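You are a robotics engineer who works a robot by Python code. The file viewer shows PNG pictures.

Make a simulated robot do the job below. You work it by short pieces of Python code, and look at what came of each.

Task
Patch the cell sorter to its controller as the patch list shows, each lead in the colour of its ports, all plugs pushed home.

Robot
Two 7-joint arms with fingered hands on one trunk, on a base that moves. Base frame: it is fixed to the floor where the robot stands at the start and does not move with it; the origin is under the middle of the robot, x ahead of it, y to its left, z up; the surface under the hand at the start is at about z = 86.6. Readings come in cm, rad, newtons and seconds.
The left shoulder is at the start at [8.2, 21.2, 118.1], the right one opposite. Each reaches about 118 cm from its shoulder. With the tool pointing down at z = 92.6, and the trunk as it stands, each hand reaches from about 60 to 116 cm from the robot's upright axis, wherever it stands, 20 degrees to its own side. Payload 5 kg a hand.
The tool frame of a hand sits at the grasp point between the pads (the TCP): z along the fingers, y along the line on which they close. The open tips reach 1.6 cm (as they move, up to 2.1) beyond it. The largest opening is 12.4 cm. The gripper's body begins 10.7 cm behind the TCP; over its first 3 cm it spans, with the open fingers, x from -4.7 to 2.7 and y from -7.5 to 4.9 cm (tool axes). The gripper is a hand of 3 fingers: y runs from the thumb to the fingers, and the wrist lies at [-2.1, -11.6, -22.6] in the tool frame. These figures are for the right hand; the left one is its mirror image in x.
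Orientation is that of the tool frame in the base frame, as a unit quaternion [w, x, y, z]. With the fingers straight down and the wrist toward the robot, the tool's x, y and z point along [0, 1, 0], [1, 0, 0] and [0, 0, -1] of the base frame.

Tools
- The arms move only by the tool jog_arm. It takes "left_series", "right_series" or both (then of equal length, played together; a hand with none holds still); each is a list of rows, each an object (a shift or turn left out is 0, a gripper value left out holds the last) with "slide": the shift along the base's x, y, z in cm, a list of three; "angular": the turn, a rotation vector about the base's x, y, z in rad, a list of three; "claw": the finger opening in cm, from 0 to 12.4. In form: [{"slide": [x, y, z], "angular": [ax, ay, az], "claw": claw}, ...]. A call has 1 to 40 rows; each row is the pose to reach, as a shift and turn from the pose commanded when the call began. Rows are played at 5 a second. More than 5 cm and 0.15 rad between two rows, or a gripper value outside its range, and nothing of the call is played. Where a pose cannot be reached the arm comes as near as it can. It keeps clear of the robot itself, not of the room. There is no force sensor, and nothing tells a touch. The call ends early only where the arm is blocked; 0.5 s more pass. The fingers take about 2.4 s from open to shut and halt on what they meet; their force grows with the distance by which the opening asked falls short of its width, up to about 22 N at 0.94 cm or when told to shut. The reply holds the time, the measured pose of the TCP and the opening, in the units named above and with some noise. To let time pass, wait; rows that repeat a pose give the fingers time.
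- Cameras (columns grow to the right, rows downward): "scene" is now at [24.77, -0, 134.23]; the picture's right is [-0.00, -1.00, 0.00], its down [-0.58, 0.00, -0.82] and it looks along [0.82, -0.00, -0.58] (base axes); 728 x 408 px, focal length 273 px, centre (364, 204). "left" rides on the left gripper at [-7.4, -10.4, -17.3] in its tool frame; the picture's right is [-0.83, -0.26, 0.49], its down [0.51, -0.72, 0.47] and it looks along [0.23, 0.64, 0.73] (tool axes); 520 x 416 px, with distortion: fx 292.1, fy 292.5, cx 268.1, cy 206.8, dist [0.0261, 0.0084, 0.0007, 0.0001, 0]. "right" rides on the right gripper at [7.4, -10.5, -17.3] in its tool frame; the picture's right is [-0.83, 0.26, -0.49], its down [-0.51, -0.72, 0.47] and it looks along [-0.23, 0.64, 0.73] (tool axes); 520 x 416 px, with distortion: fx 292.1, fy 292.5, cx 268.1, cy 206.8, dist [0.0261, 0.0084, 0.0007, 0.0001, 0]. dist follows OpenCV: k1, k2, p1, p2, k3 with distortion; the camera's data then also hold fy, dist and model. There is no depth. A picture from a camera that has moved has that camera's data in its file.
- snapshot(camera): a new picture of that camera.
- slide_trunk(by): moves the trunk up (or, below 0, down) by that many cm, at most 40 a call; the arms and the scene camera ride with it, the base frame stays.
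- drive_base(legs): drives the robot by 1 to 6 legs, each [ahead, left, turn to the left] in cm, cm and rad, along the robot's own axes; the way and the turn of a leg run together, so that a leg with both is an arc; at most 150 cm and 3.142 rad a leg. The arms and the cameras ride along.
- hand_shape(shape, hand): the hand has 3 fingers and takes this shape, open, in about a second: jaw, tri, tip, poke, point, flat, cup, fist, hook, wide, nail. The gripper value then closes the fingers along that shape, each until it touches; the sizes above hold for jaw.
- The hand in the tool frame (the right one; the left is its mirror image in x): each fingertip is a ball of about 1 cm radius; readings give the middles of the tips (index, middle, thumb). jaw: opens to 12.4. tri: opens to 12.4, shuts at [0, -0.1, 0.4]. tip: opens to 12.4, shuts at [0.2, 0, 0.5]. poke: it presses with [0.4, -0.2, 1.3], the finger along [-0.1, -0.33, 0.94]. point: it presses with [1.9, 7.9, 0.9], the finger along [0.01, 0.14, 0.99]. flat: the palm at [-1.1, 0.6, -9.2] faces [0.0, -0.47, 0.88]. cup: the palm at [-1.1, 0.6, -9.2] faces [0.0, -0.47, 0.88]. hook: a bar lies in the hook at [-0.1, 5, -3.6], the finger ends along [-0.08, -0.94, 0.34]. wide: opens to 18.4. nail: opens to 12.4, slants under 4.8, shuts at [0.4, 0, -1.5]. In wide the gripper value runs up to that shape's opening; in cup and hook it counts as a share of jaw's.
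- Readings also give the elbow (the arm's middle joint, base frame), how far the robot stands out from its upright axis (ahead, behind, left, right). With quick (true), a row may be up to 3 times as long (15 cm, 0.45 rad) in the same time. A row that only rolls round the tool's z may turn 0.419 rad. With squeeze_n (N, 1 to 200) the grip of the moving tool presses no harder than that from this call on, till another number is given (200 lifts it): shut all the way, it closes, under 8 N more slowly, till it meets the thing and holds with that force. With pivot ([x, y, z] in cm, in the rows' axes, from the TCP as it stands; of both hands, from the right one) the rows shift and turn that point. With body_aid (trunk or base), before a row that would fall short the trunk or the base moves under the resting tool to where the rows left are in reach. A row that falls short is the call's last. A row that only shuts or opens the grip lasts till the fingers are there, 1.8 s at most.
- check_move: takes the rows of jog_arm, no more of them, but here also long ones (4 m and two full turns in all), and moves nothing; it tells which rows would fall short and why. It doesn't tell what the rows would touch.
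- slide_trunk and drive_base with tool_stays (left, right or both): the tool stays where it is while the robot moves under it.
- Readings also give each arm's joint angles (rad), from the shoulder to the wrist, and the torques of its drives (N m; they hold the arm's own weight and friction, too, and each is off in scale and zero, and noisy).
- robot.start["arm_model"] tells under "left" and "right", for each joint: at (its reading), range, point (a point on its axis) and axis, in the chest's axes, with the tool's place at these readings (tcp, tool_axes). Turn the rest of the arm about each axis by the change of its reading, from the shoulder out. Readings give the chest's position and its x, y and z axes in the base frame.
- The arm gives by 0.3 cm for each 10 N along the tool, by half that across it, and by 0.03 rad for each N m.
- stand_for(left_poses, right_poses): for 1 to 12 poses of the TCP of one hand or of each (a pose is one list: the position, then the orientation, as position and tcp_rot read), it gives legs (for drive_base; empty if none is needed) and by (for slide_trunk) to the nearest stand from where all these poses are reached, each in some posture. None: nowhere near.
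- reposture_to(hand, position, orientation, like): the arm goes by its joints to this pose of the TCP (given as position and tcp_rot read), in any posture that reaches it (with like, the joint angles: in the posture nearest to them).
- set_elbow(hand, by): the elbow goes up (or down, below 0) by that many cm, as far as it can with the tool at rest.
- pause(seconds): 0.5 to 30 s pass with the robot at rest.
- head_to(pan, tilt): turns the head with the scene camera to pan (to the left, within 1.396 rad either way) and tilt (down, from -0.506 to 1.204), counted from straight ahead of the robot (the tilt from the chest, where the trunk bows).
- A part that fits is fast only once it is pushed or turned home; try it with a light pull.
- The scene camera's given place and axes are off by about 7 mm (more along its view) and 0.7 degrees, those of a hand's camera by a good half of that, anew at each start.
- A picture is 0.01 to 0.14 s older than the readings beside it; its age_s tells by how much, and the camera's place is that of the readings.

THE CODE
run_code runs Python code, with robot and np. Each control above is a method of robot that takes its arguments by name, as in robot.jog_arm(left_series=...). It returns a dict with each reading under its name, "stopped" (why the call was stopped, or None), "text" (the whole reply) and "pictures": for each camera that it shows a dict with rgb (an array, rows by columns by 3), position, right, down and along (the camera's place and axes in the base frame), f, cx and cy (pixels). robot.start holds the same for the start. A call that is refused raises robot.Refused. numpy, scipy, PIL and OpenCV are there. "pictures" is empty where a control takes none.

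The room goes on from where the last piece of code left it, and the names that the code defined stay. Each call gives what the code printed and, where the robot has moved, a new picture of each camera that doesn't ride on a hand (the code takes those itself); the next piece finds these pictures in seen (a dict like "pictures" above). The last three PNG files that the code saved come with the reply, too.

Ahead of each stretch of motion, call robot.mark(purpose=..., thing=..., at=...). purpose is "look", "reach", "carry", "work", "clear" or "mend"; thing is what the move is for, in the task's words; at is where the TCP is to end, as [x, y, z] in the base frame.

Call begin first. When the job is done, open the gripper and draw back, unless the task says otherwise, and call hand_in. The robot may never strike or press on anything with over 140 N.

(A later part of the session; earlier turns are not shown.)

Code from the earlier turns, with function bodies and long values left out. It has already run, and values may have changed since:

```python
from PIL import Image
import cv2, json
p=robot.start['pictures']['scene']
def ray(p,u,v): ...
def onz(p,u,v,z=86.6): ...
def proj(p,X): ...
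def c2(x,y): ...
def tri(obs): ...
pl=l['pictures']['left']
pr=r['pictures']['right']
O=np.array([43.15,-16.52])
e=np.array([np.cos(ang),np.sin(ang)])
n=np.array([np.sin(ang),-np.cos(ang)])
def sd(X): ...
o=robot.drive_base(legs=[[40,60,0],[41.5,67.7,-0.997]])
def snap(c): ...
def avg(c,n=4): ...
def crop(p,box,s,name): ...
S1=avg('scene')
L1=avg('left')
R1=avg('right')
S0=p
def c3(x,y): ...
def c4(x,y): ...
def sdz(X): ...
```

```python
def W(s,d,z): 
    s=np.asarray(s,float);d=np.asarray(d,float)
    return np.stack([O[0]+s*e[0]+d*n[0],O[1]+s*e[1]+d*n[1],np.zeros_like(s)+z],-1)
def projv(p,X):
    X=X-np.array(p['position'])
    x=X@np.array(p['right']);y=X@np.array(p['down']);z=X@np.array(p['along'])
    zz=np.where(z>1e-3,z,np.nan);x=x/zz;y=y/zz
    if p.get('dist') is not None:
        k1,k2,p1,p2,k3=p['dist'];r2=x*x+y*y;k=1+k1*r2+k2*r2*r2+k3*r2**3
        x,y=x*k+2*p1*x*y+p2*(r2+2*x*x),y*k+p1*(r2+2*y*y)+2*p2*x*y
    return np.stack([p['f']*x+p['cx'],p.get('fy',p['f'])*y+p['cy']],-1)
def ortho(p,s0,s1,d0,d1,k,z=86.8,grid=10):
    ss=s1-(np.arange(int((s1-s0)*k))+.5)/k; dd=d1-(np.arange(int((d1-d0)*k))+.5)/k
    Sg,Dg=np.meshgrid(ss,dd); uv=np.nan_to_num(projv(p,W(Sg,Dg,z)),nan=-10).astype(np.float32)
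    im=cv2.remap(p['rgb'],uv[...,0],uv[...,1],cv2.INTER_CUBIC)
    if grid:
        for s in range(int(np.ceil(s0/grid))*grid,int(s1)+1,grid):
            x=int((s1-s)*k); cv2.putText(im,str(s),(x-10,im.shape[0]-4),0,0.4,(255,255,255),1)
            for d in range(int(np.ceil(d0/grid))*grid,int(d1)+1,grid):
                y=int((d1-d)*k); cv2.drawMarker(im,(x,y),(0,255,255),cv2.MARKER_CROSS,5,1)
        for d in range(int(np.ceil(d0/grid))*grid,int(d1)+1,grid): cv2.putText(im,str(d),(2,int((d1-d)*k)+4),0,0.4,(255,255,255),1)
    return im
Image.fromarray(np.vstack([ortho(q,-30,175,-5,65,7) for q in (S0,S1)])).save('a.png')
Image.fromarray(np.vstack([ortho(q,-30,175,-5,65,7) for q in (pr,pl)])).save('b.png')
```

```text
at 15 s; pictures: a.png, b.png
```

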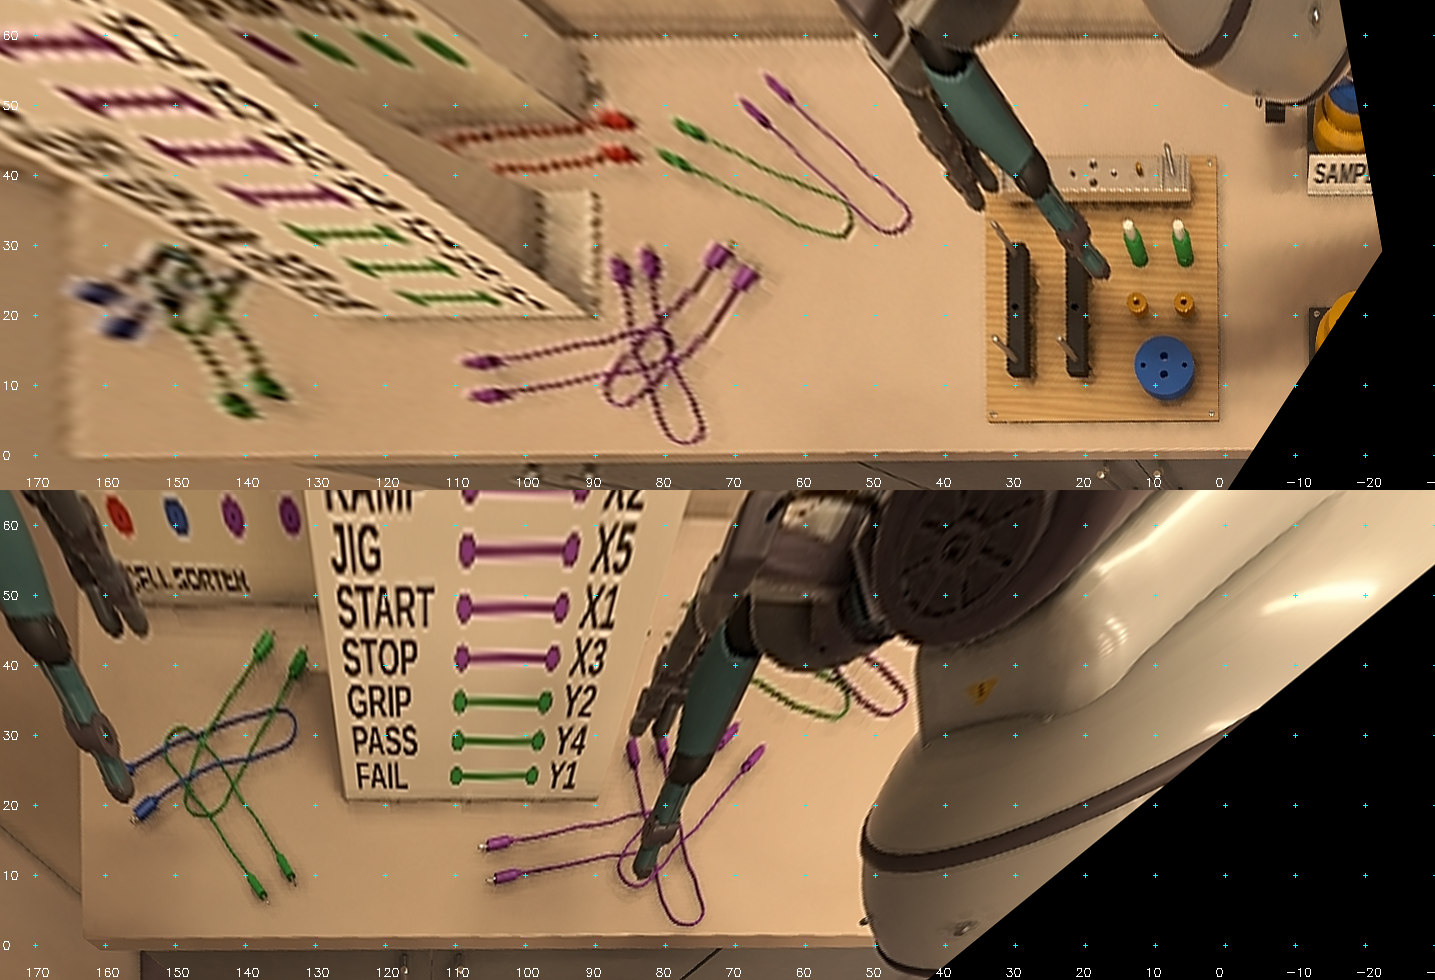

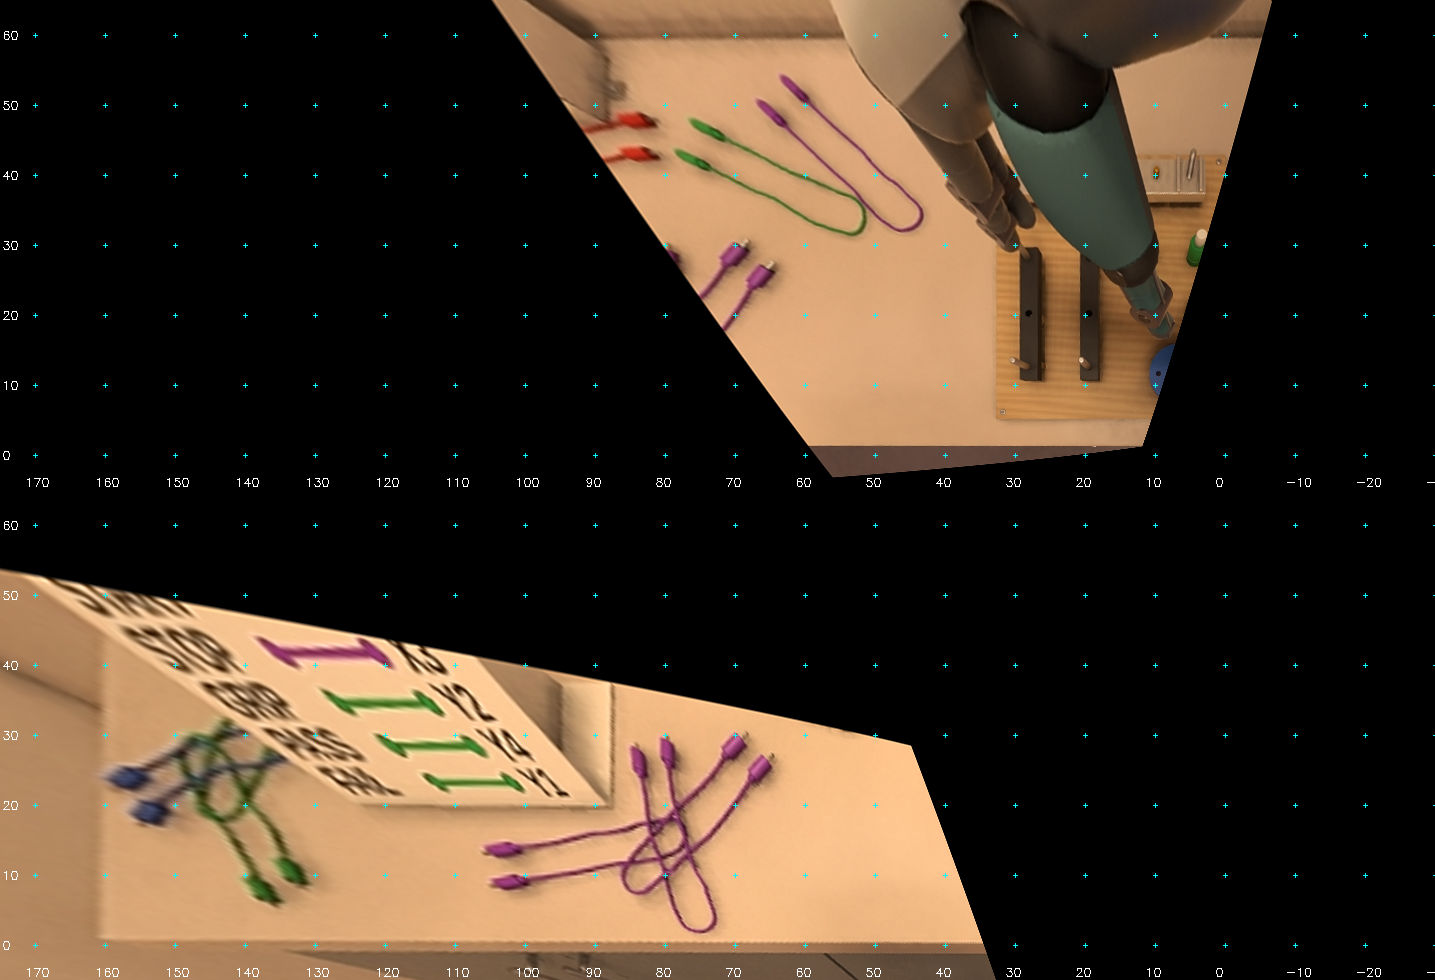

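```python
from scipy.spatial.transform import Rotation as Rot, Slerp
from scipy.optimize import least_squares, minimize
RC=np.array([[n[0],e[0],0],[n[1],e[1],0],[0,0,1.]]); OC=np.array([O[0],O[1],0.])   # counter frame: X=d (ahead), Y=s (left), Z up
toC=lambda X:(np.array(X,float)-OC)@RC
toB=lambda X:np.array(X,float)@RC.T+OC
def q2R(q): return Rot.from_quat([q[1],q[2],q[3],q[0]]).as_matrix()
def R2q(R): q=Rot.from_matrix(R).as_quat(); return [float(q[3]),float(q[0]),float(q[1]),float(q[2])]
def rv(v): return Rot.from_rotvec(v).as_matrix()
def lg(R): return Rot.from_matrix(R).as_rotvec()
def orth(R): u,_,vt=np.linalg.svd(R); return u@vt
def un(v): v=np.array(v,float); return v/np.linalg.norm(v)
AM=robot.start['arm_model']
AMn={h:dict(at=np.array(AM[h]['at']),rng=np.array(AM[h]['range']),pt=np.array(AM[h]['point']),ax=np.array([un(a) for a in AM[h]['axis']]),tcp=np.array(AM[h]['tcp']),R=orth(np.array(AM[h]['tool_axes']).T)) for h in AM}
def rod(a,t):
    K=np.array([[0,-a[2],a[1]],[a[2],0,-a[0]],[-a[1],a[0],0]]);return np.eye(3)+np.sin(t)*K+(1-np.cos(t))*K@K
def fk(h,q,chest):
    m=AMn[h];pc,Rc=chest;R=Rc.copy();t=pc.copy();P=[];A=[]
    for i in range(7):
        P.append(R@m['pt'][i]+t);A.append(R@m['ax'][i])
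        Ri=rod(m['ax'][i],q[i]-m['at'][i]); t=t+R@(m['pt'][i]-Ri@m['pt'][i]); R=R@Ri
    return R@m['tcp']+t,R@m['R'],np.array(P),np.array(A)
def chestC(o): return toC(o['chest position']),RC.T@orth(np.array(o['chest axes']).T)
def tcpC(o,h): return toC(o[h+'_position']),RC.T@q2R(o[h+'_tcp_rot'])
def camC(p):
    q=dict(p);q['position']=toC(p['position'])
    for k in('right','down','along'): q[k]=np.array(p[k])@RC
    return q
st=o
for h in('left','right'):
    t,R,P,A=fk(h,st[h+'_joint angles'],chestC(st));print(h,t,tcpC(st,h)[0],lg(R.T@tcpC(st,h)[1]));print(P,toC(st[h+'_elbow']));print((P-t)@R,A[6]@R)
im=S1['rgb'].copy();im=cv2.resize(im,None,fx=2,fy=2,interpolation=cv2.INTER_CUBIC);c=camC(S1)
def drawsph(im,c,X,r,k=2,col=(0,255,255)):
    d=un(X-c['position']);a=un(np.cross(d,[0,0,1]));b=np.cross(d,a);th=np.linspace(0,2*np.pi,30)[:,None]
    uv=projv(c,X+r*(np.cos(th)*a+np.sin(th)*b))
    if np.isfinite(uv).all(): cv2.polylines(im,[((uv+.5)*k).astype(np.int32)],True,col,1)
def spheres(h,q,chest):
    t,R,P,A=fk(h,q,chest);sx=1 if h=='right' else -1
    L=[(P[2]+(P[3]-P[2])*u,6.5) for u in(.3,.55,.8,1)]+[(P[3]+(P[5]-P[3])*u,r) for u,r in((.2,6),(.4,7),(.58,7.5),(.78,5.5),(1,6))]
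    for v,r in(([-2.1,-11.6,-22.6],4.5),([-1.5,-7.5,-17],4),([-1,-3,-12.5],3.7),([-.5,2,-10],3.2),([7.4,-10.5,-18.3],2.6),([3.5,-11,-20.5],2.5)):
        L.append((t+R@(np.array(v)*[sx,1,1]),r))
    return L
for h in('left','right'):
    for X,r_ in spheres(h,st[h+'_joint angles'],chestC(st)): drawsph(im,c,X,r_)
Image.fromarray(im).save('a.png')
```

```text
left [  6.83 139.6  105.73] [  6.71 139.5  105.75] [0. 0. 0.]
[[-51.29 127.56 118.1 ]
 [-50.98 135.94 118.1 ]
 [-43.76 147.12 112.74]
 [-23.93 172.11 101.93]
 [-15.58 163.6  110.31]
 [ -4.68 142.15 128.28]
 [ -1.37 142.03 123.88]] [-23.97 172.35 101.77]
[[-14.1  -57.66 -12.39]
 [ -5.72 -57.64 -12.4 ]
 [  5.72 -50.82  -7.04]
 [ 31.4  -31.9    3.77]
 [ 23.19 -23.25  -4.6 ]
 [  2.13 -11.59 -22.56]
 [  2.13  -8.27 -18.16]] [ 0.  -0.6 -0.8]
right [  5.02  90.82 100.51] [  4.96  90.88 100.41] [ 0.  0. -0.]
[[-52.25 101.99 118.09]
 [-52.56  93.63 118.08]
 [-45.94  82.02 112.86]
 [-27.35  56.18 101.83]
 [-18.52  65.73 108.43]
 [ -6.7   89.14 123.03]
 [ -3.38  89.01 118.65]] [-27.66  56.27 101.78]
[[  8.92 -57.61 -17.73]
 [  0.55 -57.59 -17.73]
 [-10.79 -50.54 -12.48]
 [-35.88 -30.99  -1.4 ]
 [-26.   -22.52  -7.97]
 [ -2.14 -11.58 -22.55]
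 [ -2.14  -8.27 -18.15]] [0.  0.6 0.8]
at 15 s; pictures: a.png
```

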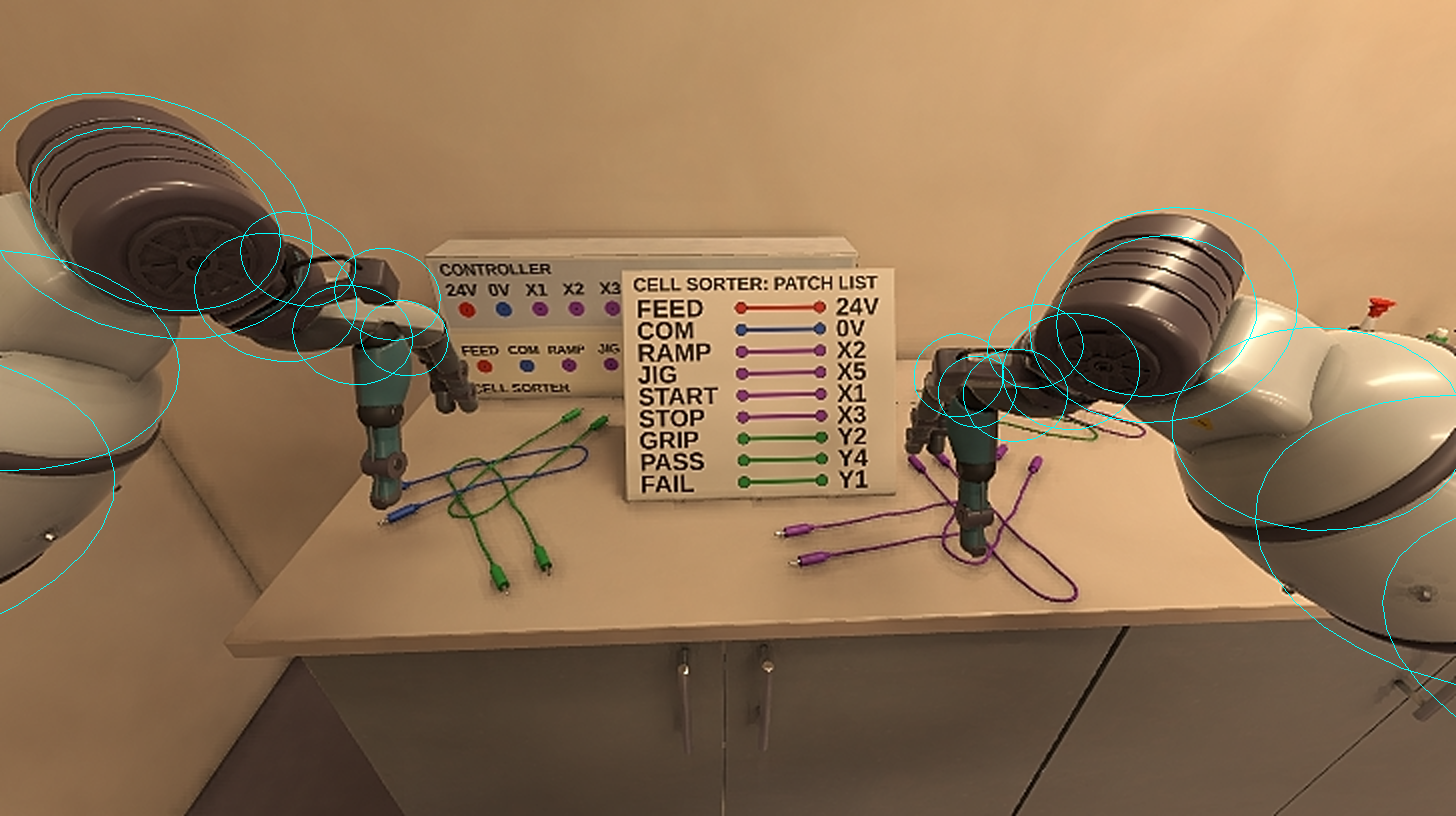

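```python
def onplane(c,u,v,ax,val):
    o_,d_=ray(c,u,v); return o_+d_*(val-o_[ax])/d_[ax]
def c5(x,y): return 310+x/14-.5,90+y/14-.5
c0=camC(S0)
b=onplane(c0,*c5(600,650),2,87.0);print(b,onplane(c0,*c5(285,725),2,87.0),onplane(c0,*c5(730,735),2,86.6))
for xy in((565,490),(545,390),(530,290),(515,200)): print(onplane(c0,*c5(*xy),1,b[1]))
crop(R1,(80,170,180,250),12,'a.png')
crop(L1,(320,240,420,340),10,'b.png')
im=S0['rgb'][90:165,330:380].astype(float).mean(2); im=np.clip((im-90)*3,0,255).astype(np.uint8)
Image.fromarray(im).resize((700,1050),Image.BICUBIC).save('c.png')
```

```text
[37.28 97.69 87.  ] [25.71 97.7  87.  ] [37.57 90.2  86.6 ]
[36.14 97.69 92.56]
[35.53 97.69 95.86]
[35.12 97.69 99.01]
[ 34.7   97.69 101.77]
at 15 s; pictures: a.png, b.png, c.png
```

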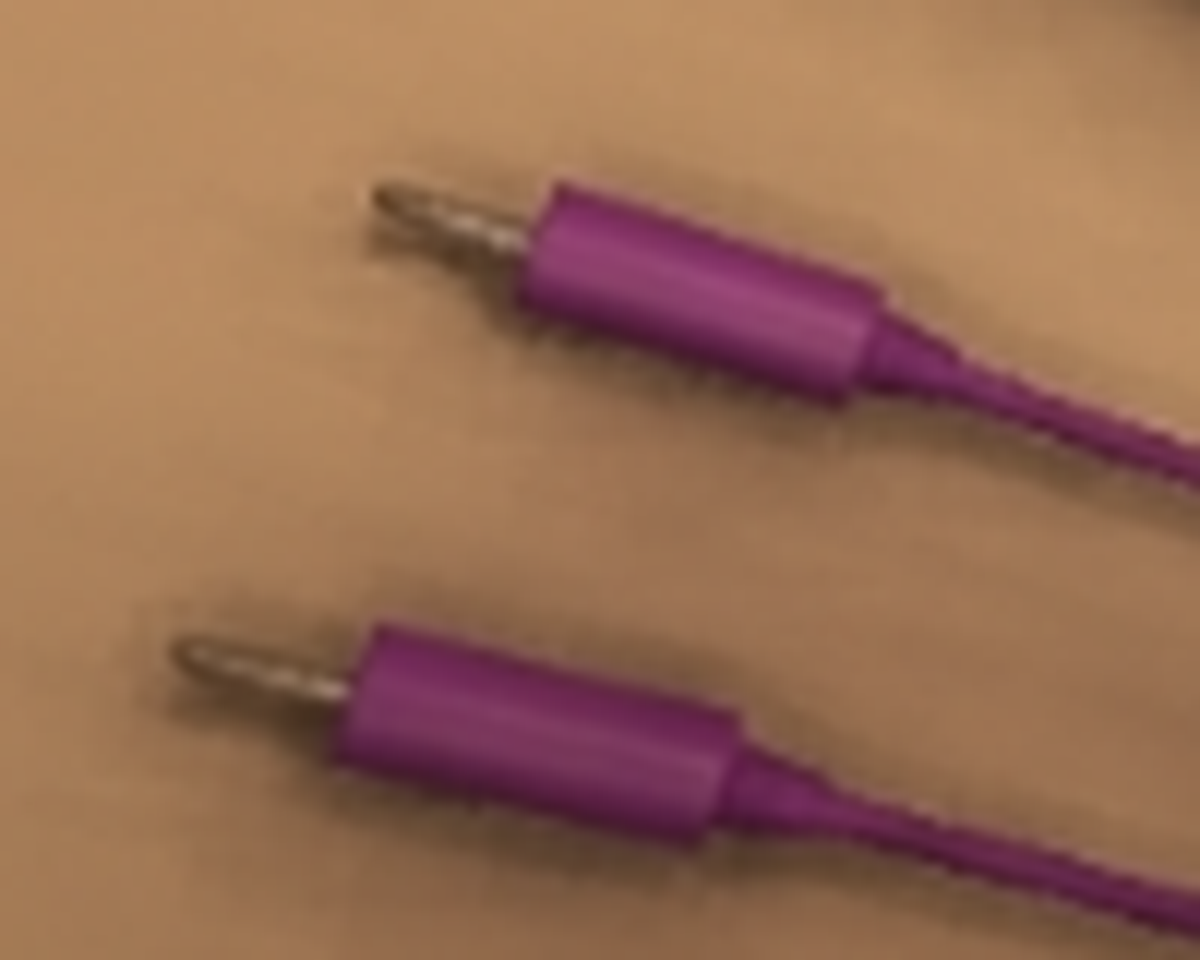

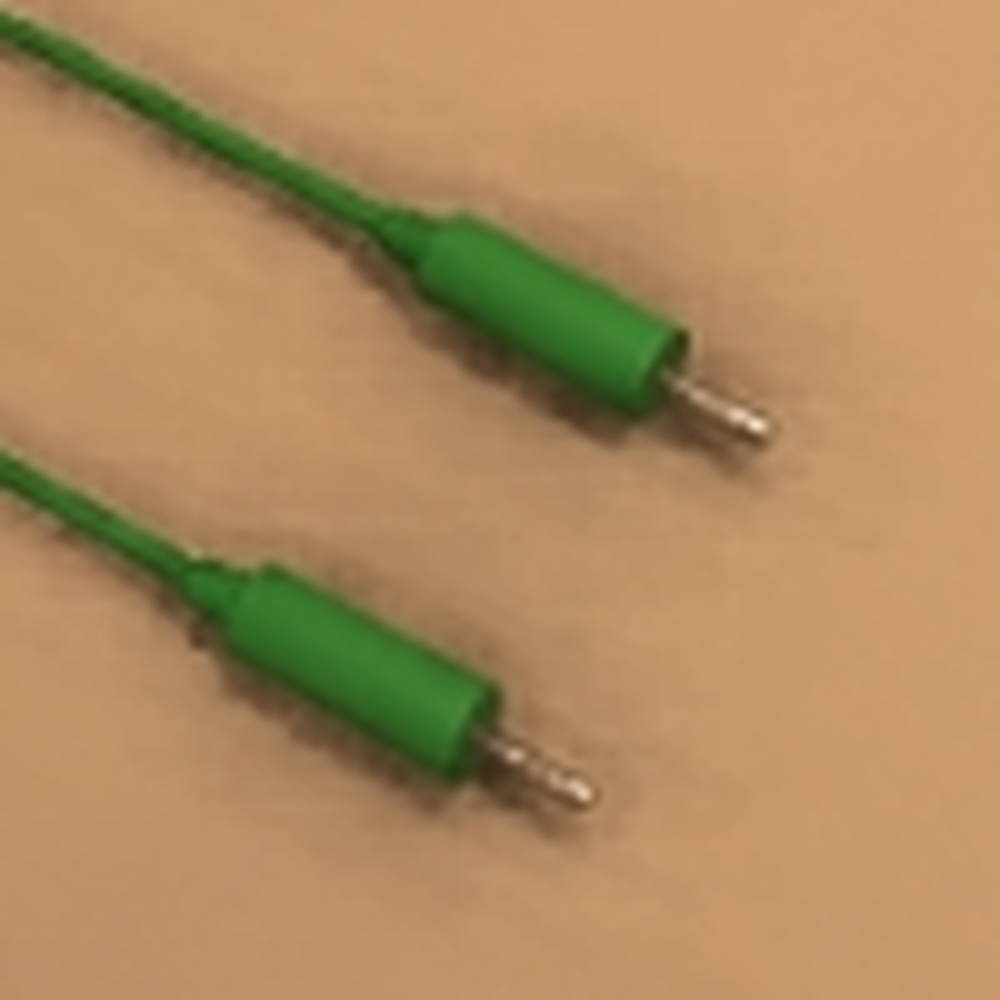

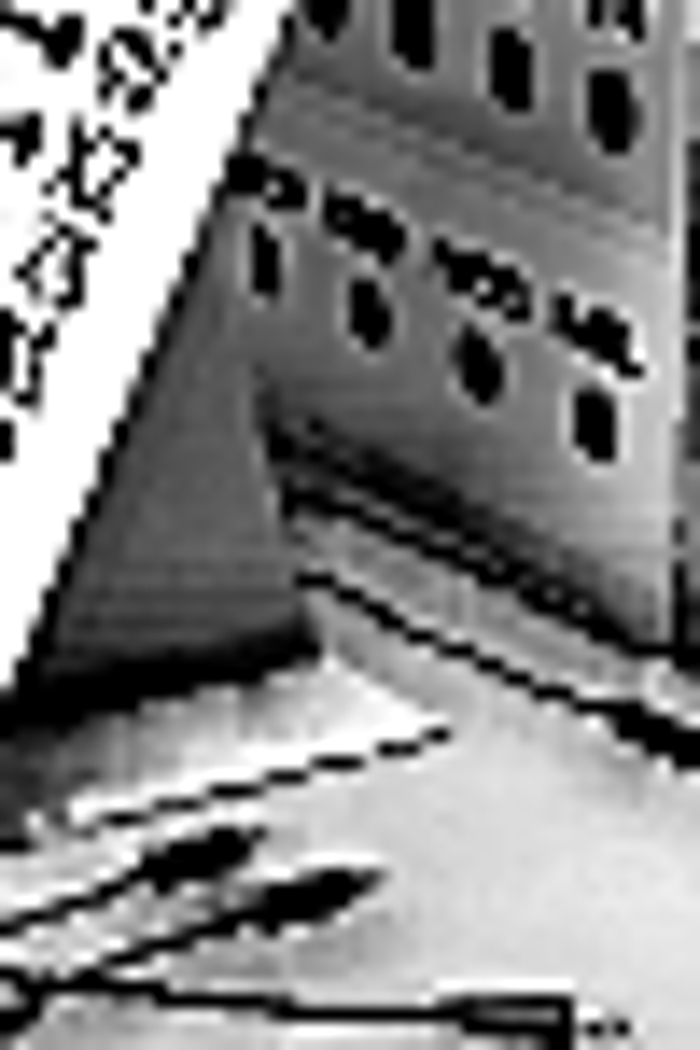

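```python
from scipy.spatial import cKDTree
from scipy.interpolate import PchipInterpolator, CubicSpline
ZT=86.6
def spheres(h,q,chest,F=None):
    t,R,P,A=F or fk(h,q,chest);sx=1 if h=='right' else -1
    C=[P[2]+(P[3]-P[2])*u for u in(.3,.55,.8,1)]+[P[3]+(P[5]-P[3])*u for u in(.2,.4,.58,.78)]+[P[5]+2.3*A[5],P[5]-2.3*A[5]]
    r=[6.5,6.5,6.5,7,6,7.5,8,5.5,5.3,5.3]
    C+=list(t+(HS[:,:3]*[sx,1,1])@R.T); r+=list(HS[:,3])
    return np.array(C),np.array(r)
HS=np.array([[-2.1,-8.3,-18.2,3.8],[-1.2,-5,-14.5,3.5],[-1,-1,-12,3.5],[-.5,2.5,-9.5,3.1],[0,-4.8,-10,2.4],[7.4,-10.7,-18.3,2.4],[3.5,-10.5,-19.5,2.2]])
def standpts(top=(34.2,107.5),yaw=0.):
    pts=[]
    for s in np.linspace(-17.7,17.7,25):
        for u in np.linspace(0,1,21):
            pts+= [[-14.8*u,s,113.4-26.4*u],[-14.8+18.2*u,s,87]]
            if abs(s)<11: pts.append([-1+4.2*u,s,110.8-23.8*u])
    return np.array(pts)@rv([0,0,yaw]).T+[top[0],top[1],0]
ENV=dict(stand=cKDTree(standpts()))
def dbox(C,lo,hi):
    q=np.maximum(np.array(lo)-C,C-np.array(hi)); return np.linalg.norm(np.maximum(q,0),axis=1)+np.minimum(q.max(1),0)
def clear(C,r,stand=True):
    D={'table':dbox(C,[0.5,-100,0],[60,164,ZT]),'panel':dbox(C,[47,90.5,0],[60,155,111.6]),'wall':59.5-C[:,0],'board':dbox(C,[5,-60,0],[60,34,95])}
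    if stand and ENV.get('stand') is not None: D['stand']=ENV['stand'].query(C)[0]
    return {k:v-r for k,v in D.items()}
def ikstep(h,q,chest,t,R,it=30):
    q=np.array(q,float);lo,hi=AMn[h]['rng'].T
    for _ in range(it):
        tt,RR,P,A=fk(h,q,chest);er=np.r_[(t-tt)/30,lg(R@RR.T)]
        if np.linalg.norm(er)<2e-4:break
        J=np.vstack([np.cross(A,tt-P).T/30,A.T]);m=np.minimum(q-lo,hi-q);w=np.clip(m/0.35,0.05,1)
        dq=w*(J.T@np.linalg.solve((J*w)@J.T+1e-4*np.eye(6),er));dq*=min(1,0.25/np.abs(dq).max());q=np.clip(q+dq,lo+.02,hi-.02)
    return q,np.linalg.norm(er)
def path(p0,R0,wps,v=4.0,w=0.12,g0=None):
    """smooth rows through waypoints (pos,R,claw); eased at both ends"""
    P=np.array([p0]+[x[0] for x in wps],float);Rs=Rot.from_matrix(np.array([R0]+[x[1] for x in wps]))
    G=[g0]
    for x in wps: G.append(x[2] if len(x)>2 and x[2] is not None else G[-1])
    seg=np.maximum(np.maximum(np.linalg.norm(np.diff(P,axis=0),axis=1)/v,(Rs[1:]*Rs[:-1].inv()).magnitude()/w),1e-3)
    T=np.r_[0,np.cumsum(seg)];f=PchipInterpolator(T,P);sl=Slerp(T,Rs)
    N=max(1,int(np.ceil(T[-1])))
    while True:
        if N>=6:
            sp=np.ones(N);sp[0]=sp[-1]=.4;sp[1]=sp[-2]=.75
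        else: sp=np.ones(N)
        u=np.clip(np.cumsum(sp)/sp.sum()*T[-1],0,T[-1]);pp=f(u);rr=sl(u)
        ra=Rot.concatenate([Rs[0],rr])
        if np.linalg.norm(np.diff(np.vstack([P[0],pp]),axis=0),axis=1).max()<=min(4.9,v*1.22) and (ra[1:]*ra[:-1].inv()).magnitude().max()<=min(.147,w*1.22):break
        N+=1
    gg=np.interp(u,T,G) if g0 is not None else [None]*N
    return [(pp[i],rr[i].as_matrix(),gg[i]) for i in range(N)]
def torows(tr,p0,R0):
    rows=[]
    for p_,R_,g in tr:
        d={'slide':[float(x) for x in RC@(p_-p0)],'angular':[float(x) for x in RC@lg(R_@R0.T)]}
        if g is not None:d['claw']=float(np.clip(g,0,12.4))
        rows.append(d)
    return rows
def sim(h,tr,q=None,chest=None,stand=True,verbose=True):
    q=np.array(st[h+'_joint angles'] if q is None else q);chest=chest or chestC(st);worst={};em=0;lm=9;lo,hi=AMn[h]['rng'].T;Q=[]
    for i,(p_,R_,g) in enumerate(tr):
        q,er=ikstep(h,q,chest,p_,R_);em=max(em,er);lm=min(lm,np.minimum(q-lo,hi-q).min());Q.append(q)
        for k,v in clear(*spheres(h,q,chest),stand).items():
            if k not in worst or v.min()<worst[k][0]:worst[k]=(round(float(v.min()),1),i,int(v.argmin()))
    if verbose:print(h,'rows',len(tr),'err %.3f lim %.2f'%(em,lm),'q',q,'elbow',fk(h,q,chest)[2][3],{k:v for k,v in worst.items() if v[0]<15})
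    return np.array(Q),em,worst
def plan(h,wps,v=4.0,w=0.12,stand=True,chk=True):
    p0,R0=tcpC(st,h);tr=path(p0,R0,wps,v,w,g0=GCMD[h]);sim(h,tr,stand=stand)
    if chk:
        rows=torows(tr,p0,R0);k=int(np.ceil(len(rows)/40));rows=rows[::-1][::k][::-1]
        print('  check:',robot.check_move(**{h+'_series':rows})['text'][:600])
    return tr
GCMD={'left':12.4,'right':12.4}
def show(hs=('left','right')):
    for h in hs:
        p_,R_=tcpC(st,h);print(h,'p',p_,'z',R_[:,2],'x',R_[:,0],'gap',st[h+'_finger_gap'],'q',np.array(st[h+'_joint angles']),'elb',toC(st[h+'_elbow']))
def run(trs,**kw):
    global st
    N=max(len(t) for t in trs.values());base={h:tcpC(st,h) for h in trs}
    trs={h:list(t)+[t[-1]]*(N-len(t)) for h,t in trs.items()}
    nch=int(np.ceil(N/40));b=np.linspace(0,N,nch+1).round().astype(int)
    for i in range(nch):
        a={h+'_series':torows(t[b[i]:b[i+1]],*base[h]) for h,t in trs.items()}
        st=robot.jog_arm(**a,**kw)
        for h,t in trs.items():
            base[h]=t[b[i+1]-1][:2]
            if t[b[i+1]-1][2] is not None:GCMD[h]=float(t[b[i+1]-1][2])
        extra=[l_ for l_ in st['text'].split('\n') if l_.split(':')[0] not in KNOWN]
        if st['stopped'] or extra: print('STOPPED',st['stopped'],extra)
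        if st['stopped'] or any(np.linalg.norm(tcpC(st,h)[0]-base[h][0])>1.5 for h in trs): print('off path');break
    for h,t in trs.items():
        p_,R_=tcpC(st,h);print(h,'miss',p_-t[-1][0],'rot',lg(R_@t[-1][1].T)*57.3)
    show(list(trs))
KNOWN={l_.split(':')[0] for l_ in robot.start['text'].split('\n')}
def mark(pu,th,at): robot.mark(purpose=pu,thing=th,at=[float(x) for x in toB(at)])
def Rzy(z,y):
    z=un(z);y=un(np.array(y)-z*(np.array(y)@z));return np.stack([np.cross(y,z),y,z],1)
Rg=Rzy([-.5,0,-.866],[1,0,0]);top=np.array([34.2,107.5,113.4])
pre=top-5*Rg[:,2]
tr=plan('right',[([12,97,116],Rzy([-.2,0,-1],[1,0,0]),10),([27,105,122],Rzy([-.42,0,-.9],[1,0,0]),7.5),(pre,Rg,6)])
sim('right',tr+path(pre,Rg,[(top+2*Rg[:,2],Rg)]));
```

```text
right rows 13 err 0.089 lim 0.02 q [ 2.36 -0.13 -0.6   0.07 -2.53  1.74 -2.98] elbow [ -7.25 100.38 132.32] {'panel': (10.8, 12, 13), 'wall': (14.8, 12, 13), 'stand': (10.2, 12, 13)}
  check: right hand would fall short: row 12, 13 (row 12: the arm is stretched; short by 1.0 cm and 0.0 rad; no clear posture reaches the last pose from here; it does with the base 10.0 cm ahead and 0.0 to the left; it does with the tool turned by [-0.14, -0.471, -0.192] rad about the base axes; with body_aid the robot looks for a place from which the rows are in reach)
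right fingertips at the last pose, as now bent (base frame): [[157.3, 6.6, 113.9], [155.2, 5.2, 113.7], [149.9, 16.4, 121.2]]
right rows 15 err 2.873 lim 0.02 q [ 2.95 -0.38 -0.34  0.05 -1.56  1.61 -2.98] elbow [-24.78 111.5  152.87] {'panel': (8.2, 13, 13), 'wall': (14.5, 13, 13), 'stand': (8.2, 13, 13)}
at 15 s; pictures: scene
```

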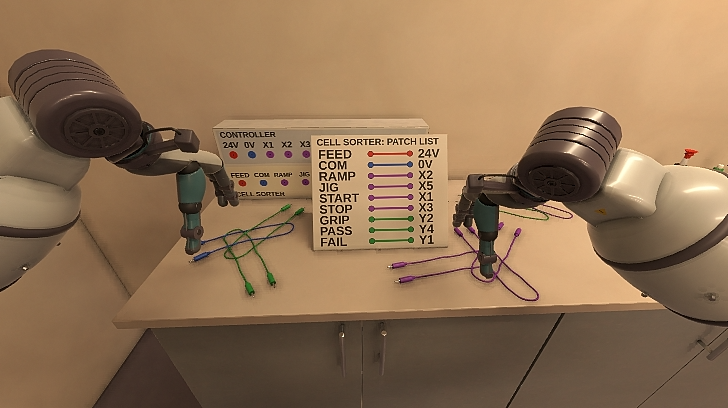

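```python
tgt=top-7*Rg[:,2]-[16,-0.6,0]
tr=plan('right',[([11,97,112],Rzy([-.22,0,-1],[1,0,0]),9.5),(tgt,Rg,6.5)])
mark('reach','patch list stand, to set it aside',top+2*Rg[:,2])
run({'right':tr})
st=robot.drive_base(legs=[[15,0,0]]);show();print(st['stopped'],st['robot x, y, heading'],toC(st['robot x, y, heading'][:2]+[0]),st['text'][-200:])
R2=avg('right');L2=avg('left');S2=avg('scene');st2=st
crop(R2,(0,0,520,416),2,'a.png');crop(L2,(0,0,520,416),2,'b.png')
```

```text
right rows 9 err 0.000 lim 0.02 q [ 2.2   0.3  -1.08  1.15 -1.8   1.99 -2.39] elbow [ -6.76  80.58 123.91] {'stand': (11.1, 8, 13)}
  check: every row is in reach
right fingertips at the last pose, as now bent (base frame): [[149.6, 19.5, 115.6], [147.6, 18.1, 115.5], [142.2, 29.3, 122.9]]
STOPPED None ["right joints allow a turn about the tool's z of: [1.222, -0.698]"]
right miss [-0.21  0.02  0.06] rot [-0.17  0.15 -0.02]
right p [ 21.49 108.12 119.52] z [-0.5  -0.   -0.86] x [ 0.  1. -0.] gap 6.51 q [ 2.37  0.35 -1.41  1.16 -1.54  1.81 -2.37] elb [ -8.51  78.5  130.42]
left p [ 21.98 138.88 105.76] z [ 0.  0. -1.] x [0.04 1.   0.  ] gap 12.38 q [ 1.45  0.92 -0.48  2.21  0.97 -1.82  0.81] elb [ -8.71 171.25 102.07]
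right p [ 36.72 107.53 119.51] z [-0.5  -0.   -0.86] x [ 0.  1. -0.] gap 6.51 q [ 2.37  0.35 -1.41  1.15 -1.54  1.81 -2.37] elb [  6.33  78.11 130.22]
None [115.17, 83.59, -1.038] [-44.91 114.86   0.  ] 1.038]
stands out: [91.8, 27.9, 67.9, 43.3]
chest position: [118.21, 77.68, 119.1]
chest axes: [[0.4367, -0.7358, -0.5176], [0.86, 0.5103, 0.0], [0.2641, -0.4451, 0.8556]]
head pan, tilt: [0.0, 0.548]
at 20 s; pictures: scene, a.png, b.png
```

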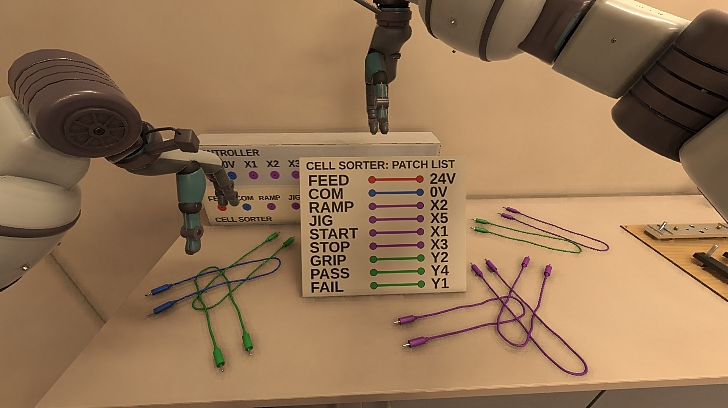

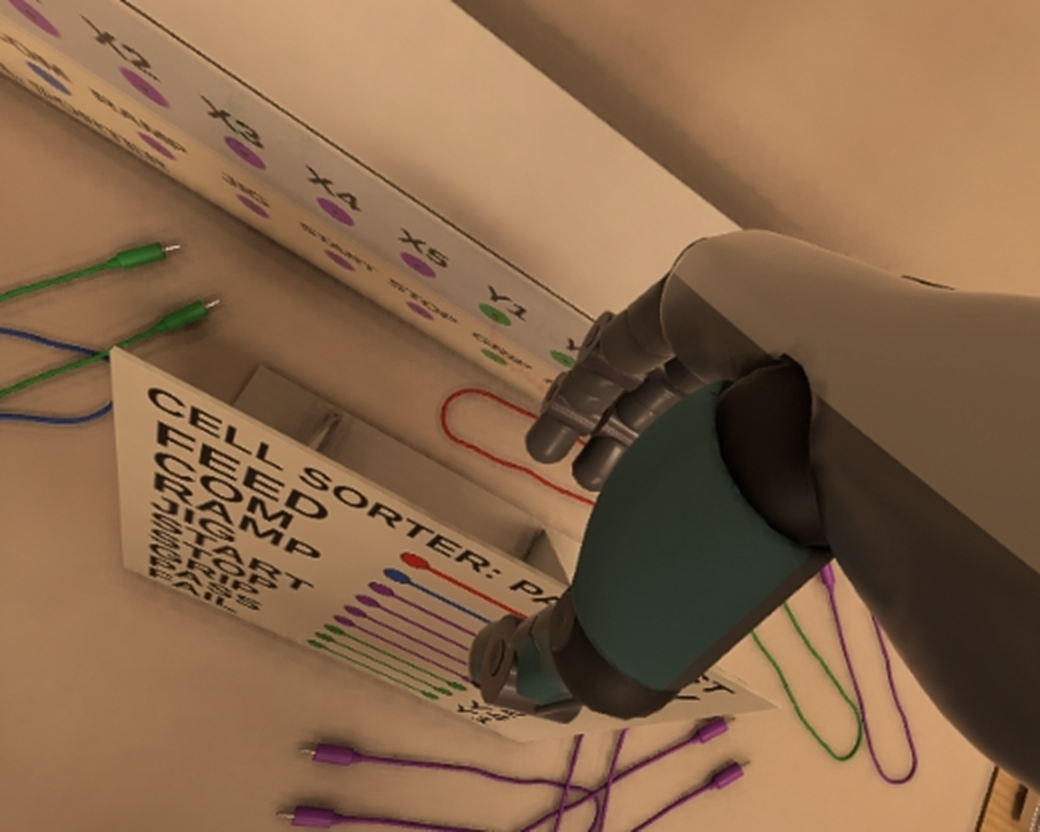

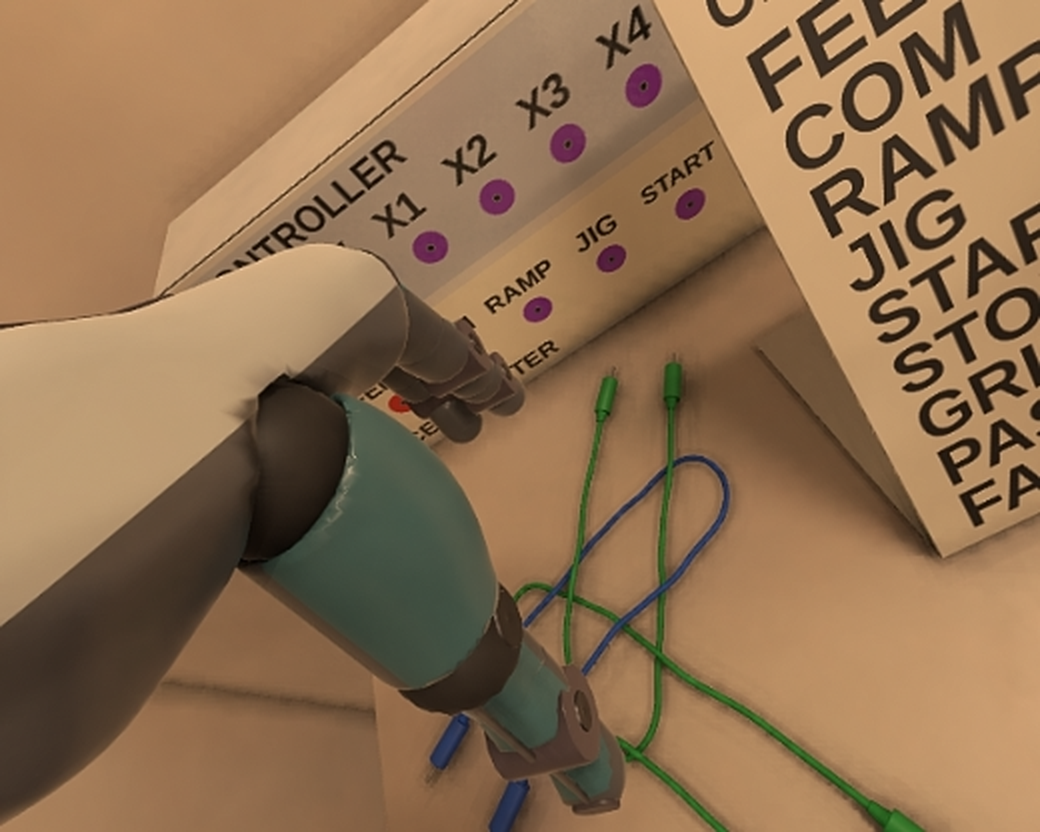

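```python
KNOWN|={"right joints allow a turn about the tool's z of","left joints allow a turn about the tool's z of"}
UP=['24V','0V','X1','X2','X3','X4','X5','Y1','Y2','Y3','Y4'];LO=['FEED','COM','RAMP','JIG','START','STOP','GRIP','PASS','FAIL']
COL={k:'purple' for k in UP+LO};COL.update({'24V':'red','FEED':'red','0V':'blue','COM':'blue'});COL.update({k:'green' for k in['Y1','Y2','Y3','Y4','GRIP','PASS','FAIL']})
def blob(rgb,u,v,rad):
    """subpixel centroid of the coloured disc near u,v (chroma unmixing)"""
    for _ in range(2):
        x0,y0=int(round(u)),int(round(v));R_=int(np.ceil(rad))
        if x0-R_<0 or y0-R_<0 or x0+R_>=rgb.shape[1] or y0+R_>=rgb.shape[0]: return None
        P=rgb[y0-R_:y0+R_+1,x0-R_:x0+R_+1].astype(float);yy,xx=np.mgrid[y0-R_:y0+R_+1,x0-R_:x0+R_+1];rr=np.hypot(xx-u,yy-v)
        bg=np.median(P[(rr>rad*.8)&(rr<=rad+1)],0);b=un(bg);Cc=P-(P@b)[...,None]*b
        m=np.linalg.norm(Cc,axis=2)*(rr<rad*.6);fg=Cc[m>=0.75*m.max()].mean(0);a=(Cc@fg)/(fg@fg)
        a=np.clip((a-.2)/.6,0,1)*(rr<=rad)
        from scipy.ndimage import binary_fill_holes,binary_erosion
        a=np.maximum(a,binary_erosion(binary_fill_holes(a>.5)))
        u,v=(a*xx).sum()/a.sum(),(a*yy).sum()/a.sum()
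    return u,v
VIEWS=[]
def addview(cam,pic,obs): VIEWS.append(dict(cam=cam,c=camC(pic),obs=obs))
def B(pic,d,conv,rad): return {k:blob(pic['rgb'],*conv(*v),rad) for k,v in d.items()}
idn=lambda x,y:(x,y)
addview('scene',S0,{**B(S0,{'Y4':(862,347),'Y3':(818,328),'Y2':(777,312),'FAIL':(855,481),'PASS':(805,457),'GRIP':(758,434)},c2,4.5),'sBR':c2(575,662),'sBL':c2(378,515),'sTR':c2(752,228),'sTL':c2(510,152),'pTR':c2(903,232)})
addview('scene',S1,{**B(S1,{'24V':(254,219),'0V':(327,218),'X1':(400,218),'X2':(472,217),'FEED':(289,332),'COM':(374,332),'RAMP':(458,329)},c3,6.5),'sBR':c3(1111,587),'sBL':c3(574,601),'sTR':c3(1109,137),'sTL':c3(564,142),'pTR':c3(1035,111),'pTL':c3(171,115)})
addview('left',L1,{**B(L1,{'24V':(307,229),'0V':(355,190),'X1':(406,149),'X2':(458,106),'X3':(514,62),'COM':(441,256),'RAMP':(498,213),'JIG':(558,168),'START':(621,121)},c4,11),'sBL':c4(786,362),'pTL':c4(186,185)})
addview('left',L2,{**B(L2,{'X1':(430,247),'X2':(497,197),'X3':(568,143),'X4':(644,86),'RAMP':(538,309),'JIG':(611,258),'START':(690,204)},c4,13),'sBL':c4(943,557)})
addview('right',R1,{'sBR':c4(519,424)})
addview('right',R2,{**B(R2,{'X2':(144,88),'X3':(245,153),'X4':(335,211),'X5':(418,265),'Y1':(495,314),'RAMP':(156,147),'JIG':(254,206),'START':(340,260),'STOP':(420,310),'GRIP':(495,356)},c4,14),'sTL':c4(112,346),'sBL':c4(124,566),'sTR':c4(779,707)})
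addview('scene',S2,{**B(S2,{'X1':(251,175),'X2':(273,174),'RAMP':(271,206)},idn,7)})
crop(S2,(130,110,620,400),3,'a.png')
for V in VIEWS: print(V['cam'],{k:np.round(v,1).tolist() if v is not None else None for k,v in V['obs'].items()})
```

```text
scene {'Y4': [373.3, 97.4], 'Y3': [366.0, 94.5], 'Y2': [359.1, 91.8], 'FAIL': [372.1, 119.9], 'PASS': [363.7, 115.7], 'GRIP': [355.8, 111.9], 'sBR': [325.3, 149.8], 'sBL': [292.5, 125.3], 'sTR': [354.8, 77.5], 'sTL': [314.5, 64.8], 'pTR': [380.0, 78.2]}
scene {'24V': [233.0, 154.5], '0V': [251.5, 154.2], 'X1': [269.7, 154.0], 'X2': [287.8, 153.8], 'FEED': [241.8, 182.6], 'COM': [263.3, 182.5], 'RAMP': [284.1, 182.1], 'sBR': [447.2, 246.2], 'sBL': [313.0, 249.8], 'sTR': [446.8, 133.8], 'sTL': [310.5, 135.0], 'pTR': [428.2, 127.2], 'pTL': [212.2, 128.2]}
left {'24V': [152.9, 113.9], '0V': [177.2, 94.5], 'X1': [202.4, 74.2], 'X2': [228.8, 52.7], 'X3': [256.6, 30.1], 'COM': [220.2, 127.3], 'RAMP': [248.5, 106.2], 'JIG': [278.5, 83.7], 'START': [310.1, 60.0], 'sBL': [392.5, 180.5], 'pTL': [92.5, 92.0]}
left {'X1': [214.8, 123.1], 'X2': [248.1, 98.1], 'X3': [283.4, 71.2], 'X4': [321.4, 42.3], 'RAMP': [268.3, 154.4], 'JIG': [305.2, 128.8], 'START': [344.7, 101.5], 'sBL': [471.0, 278.0]}
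right {'sBR': [259.0, 211.5]}
right {'X2': [71.7, 43.2], 'X3': [122.1, 76.1], 'X4': [167.3, 105.3], 'X5': [208.6, 132.0], 'Y1': [247.0, 156.8], 'RAMP': [77.9, 72.5], 'JIG': [126.0, 102.7], 'START': [169.6, 129.5], 'STOP': [209.8, 154.5], 'GRIP': [250.2, 178.1], 'sTL': [55.5, 172.5], 'sBL': [61.5, 282.5], 'sTR': [389.0, 353.0]}
scene {'X1': [253.0, 174.8], 'X2': [274.4, 174.5], 'RAMP': [270.9, 206.0]}
at 20 s; pictures: a.png
```

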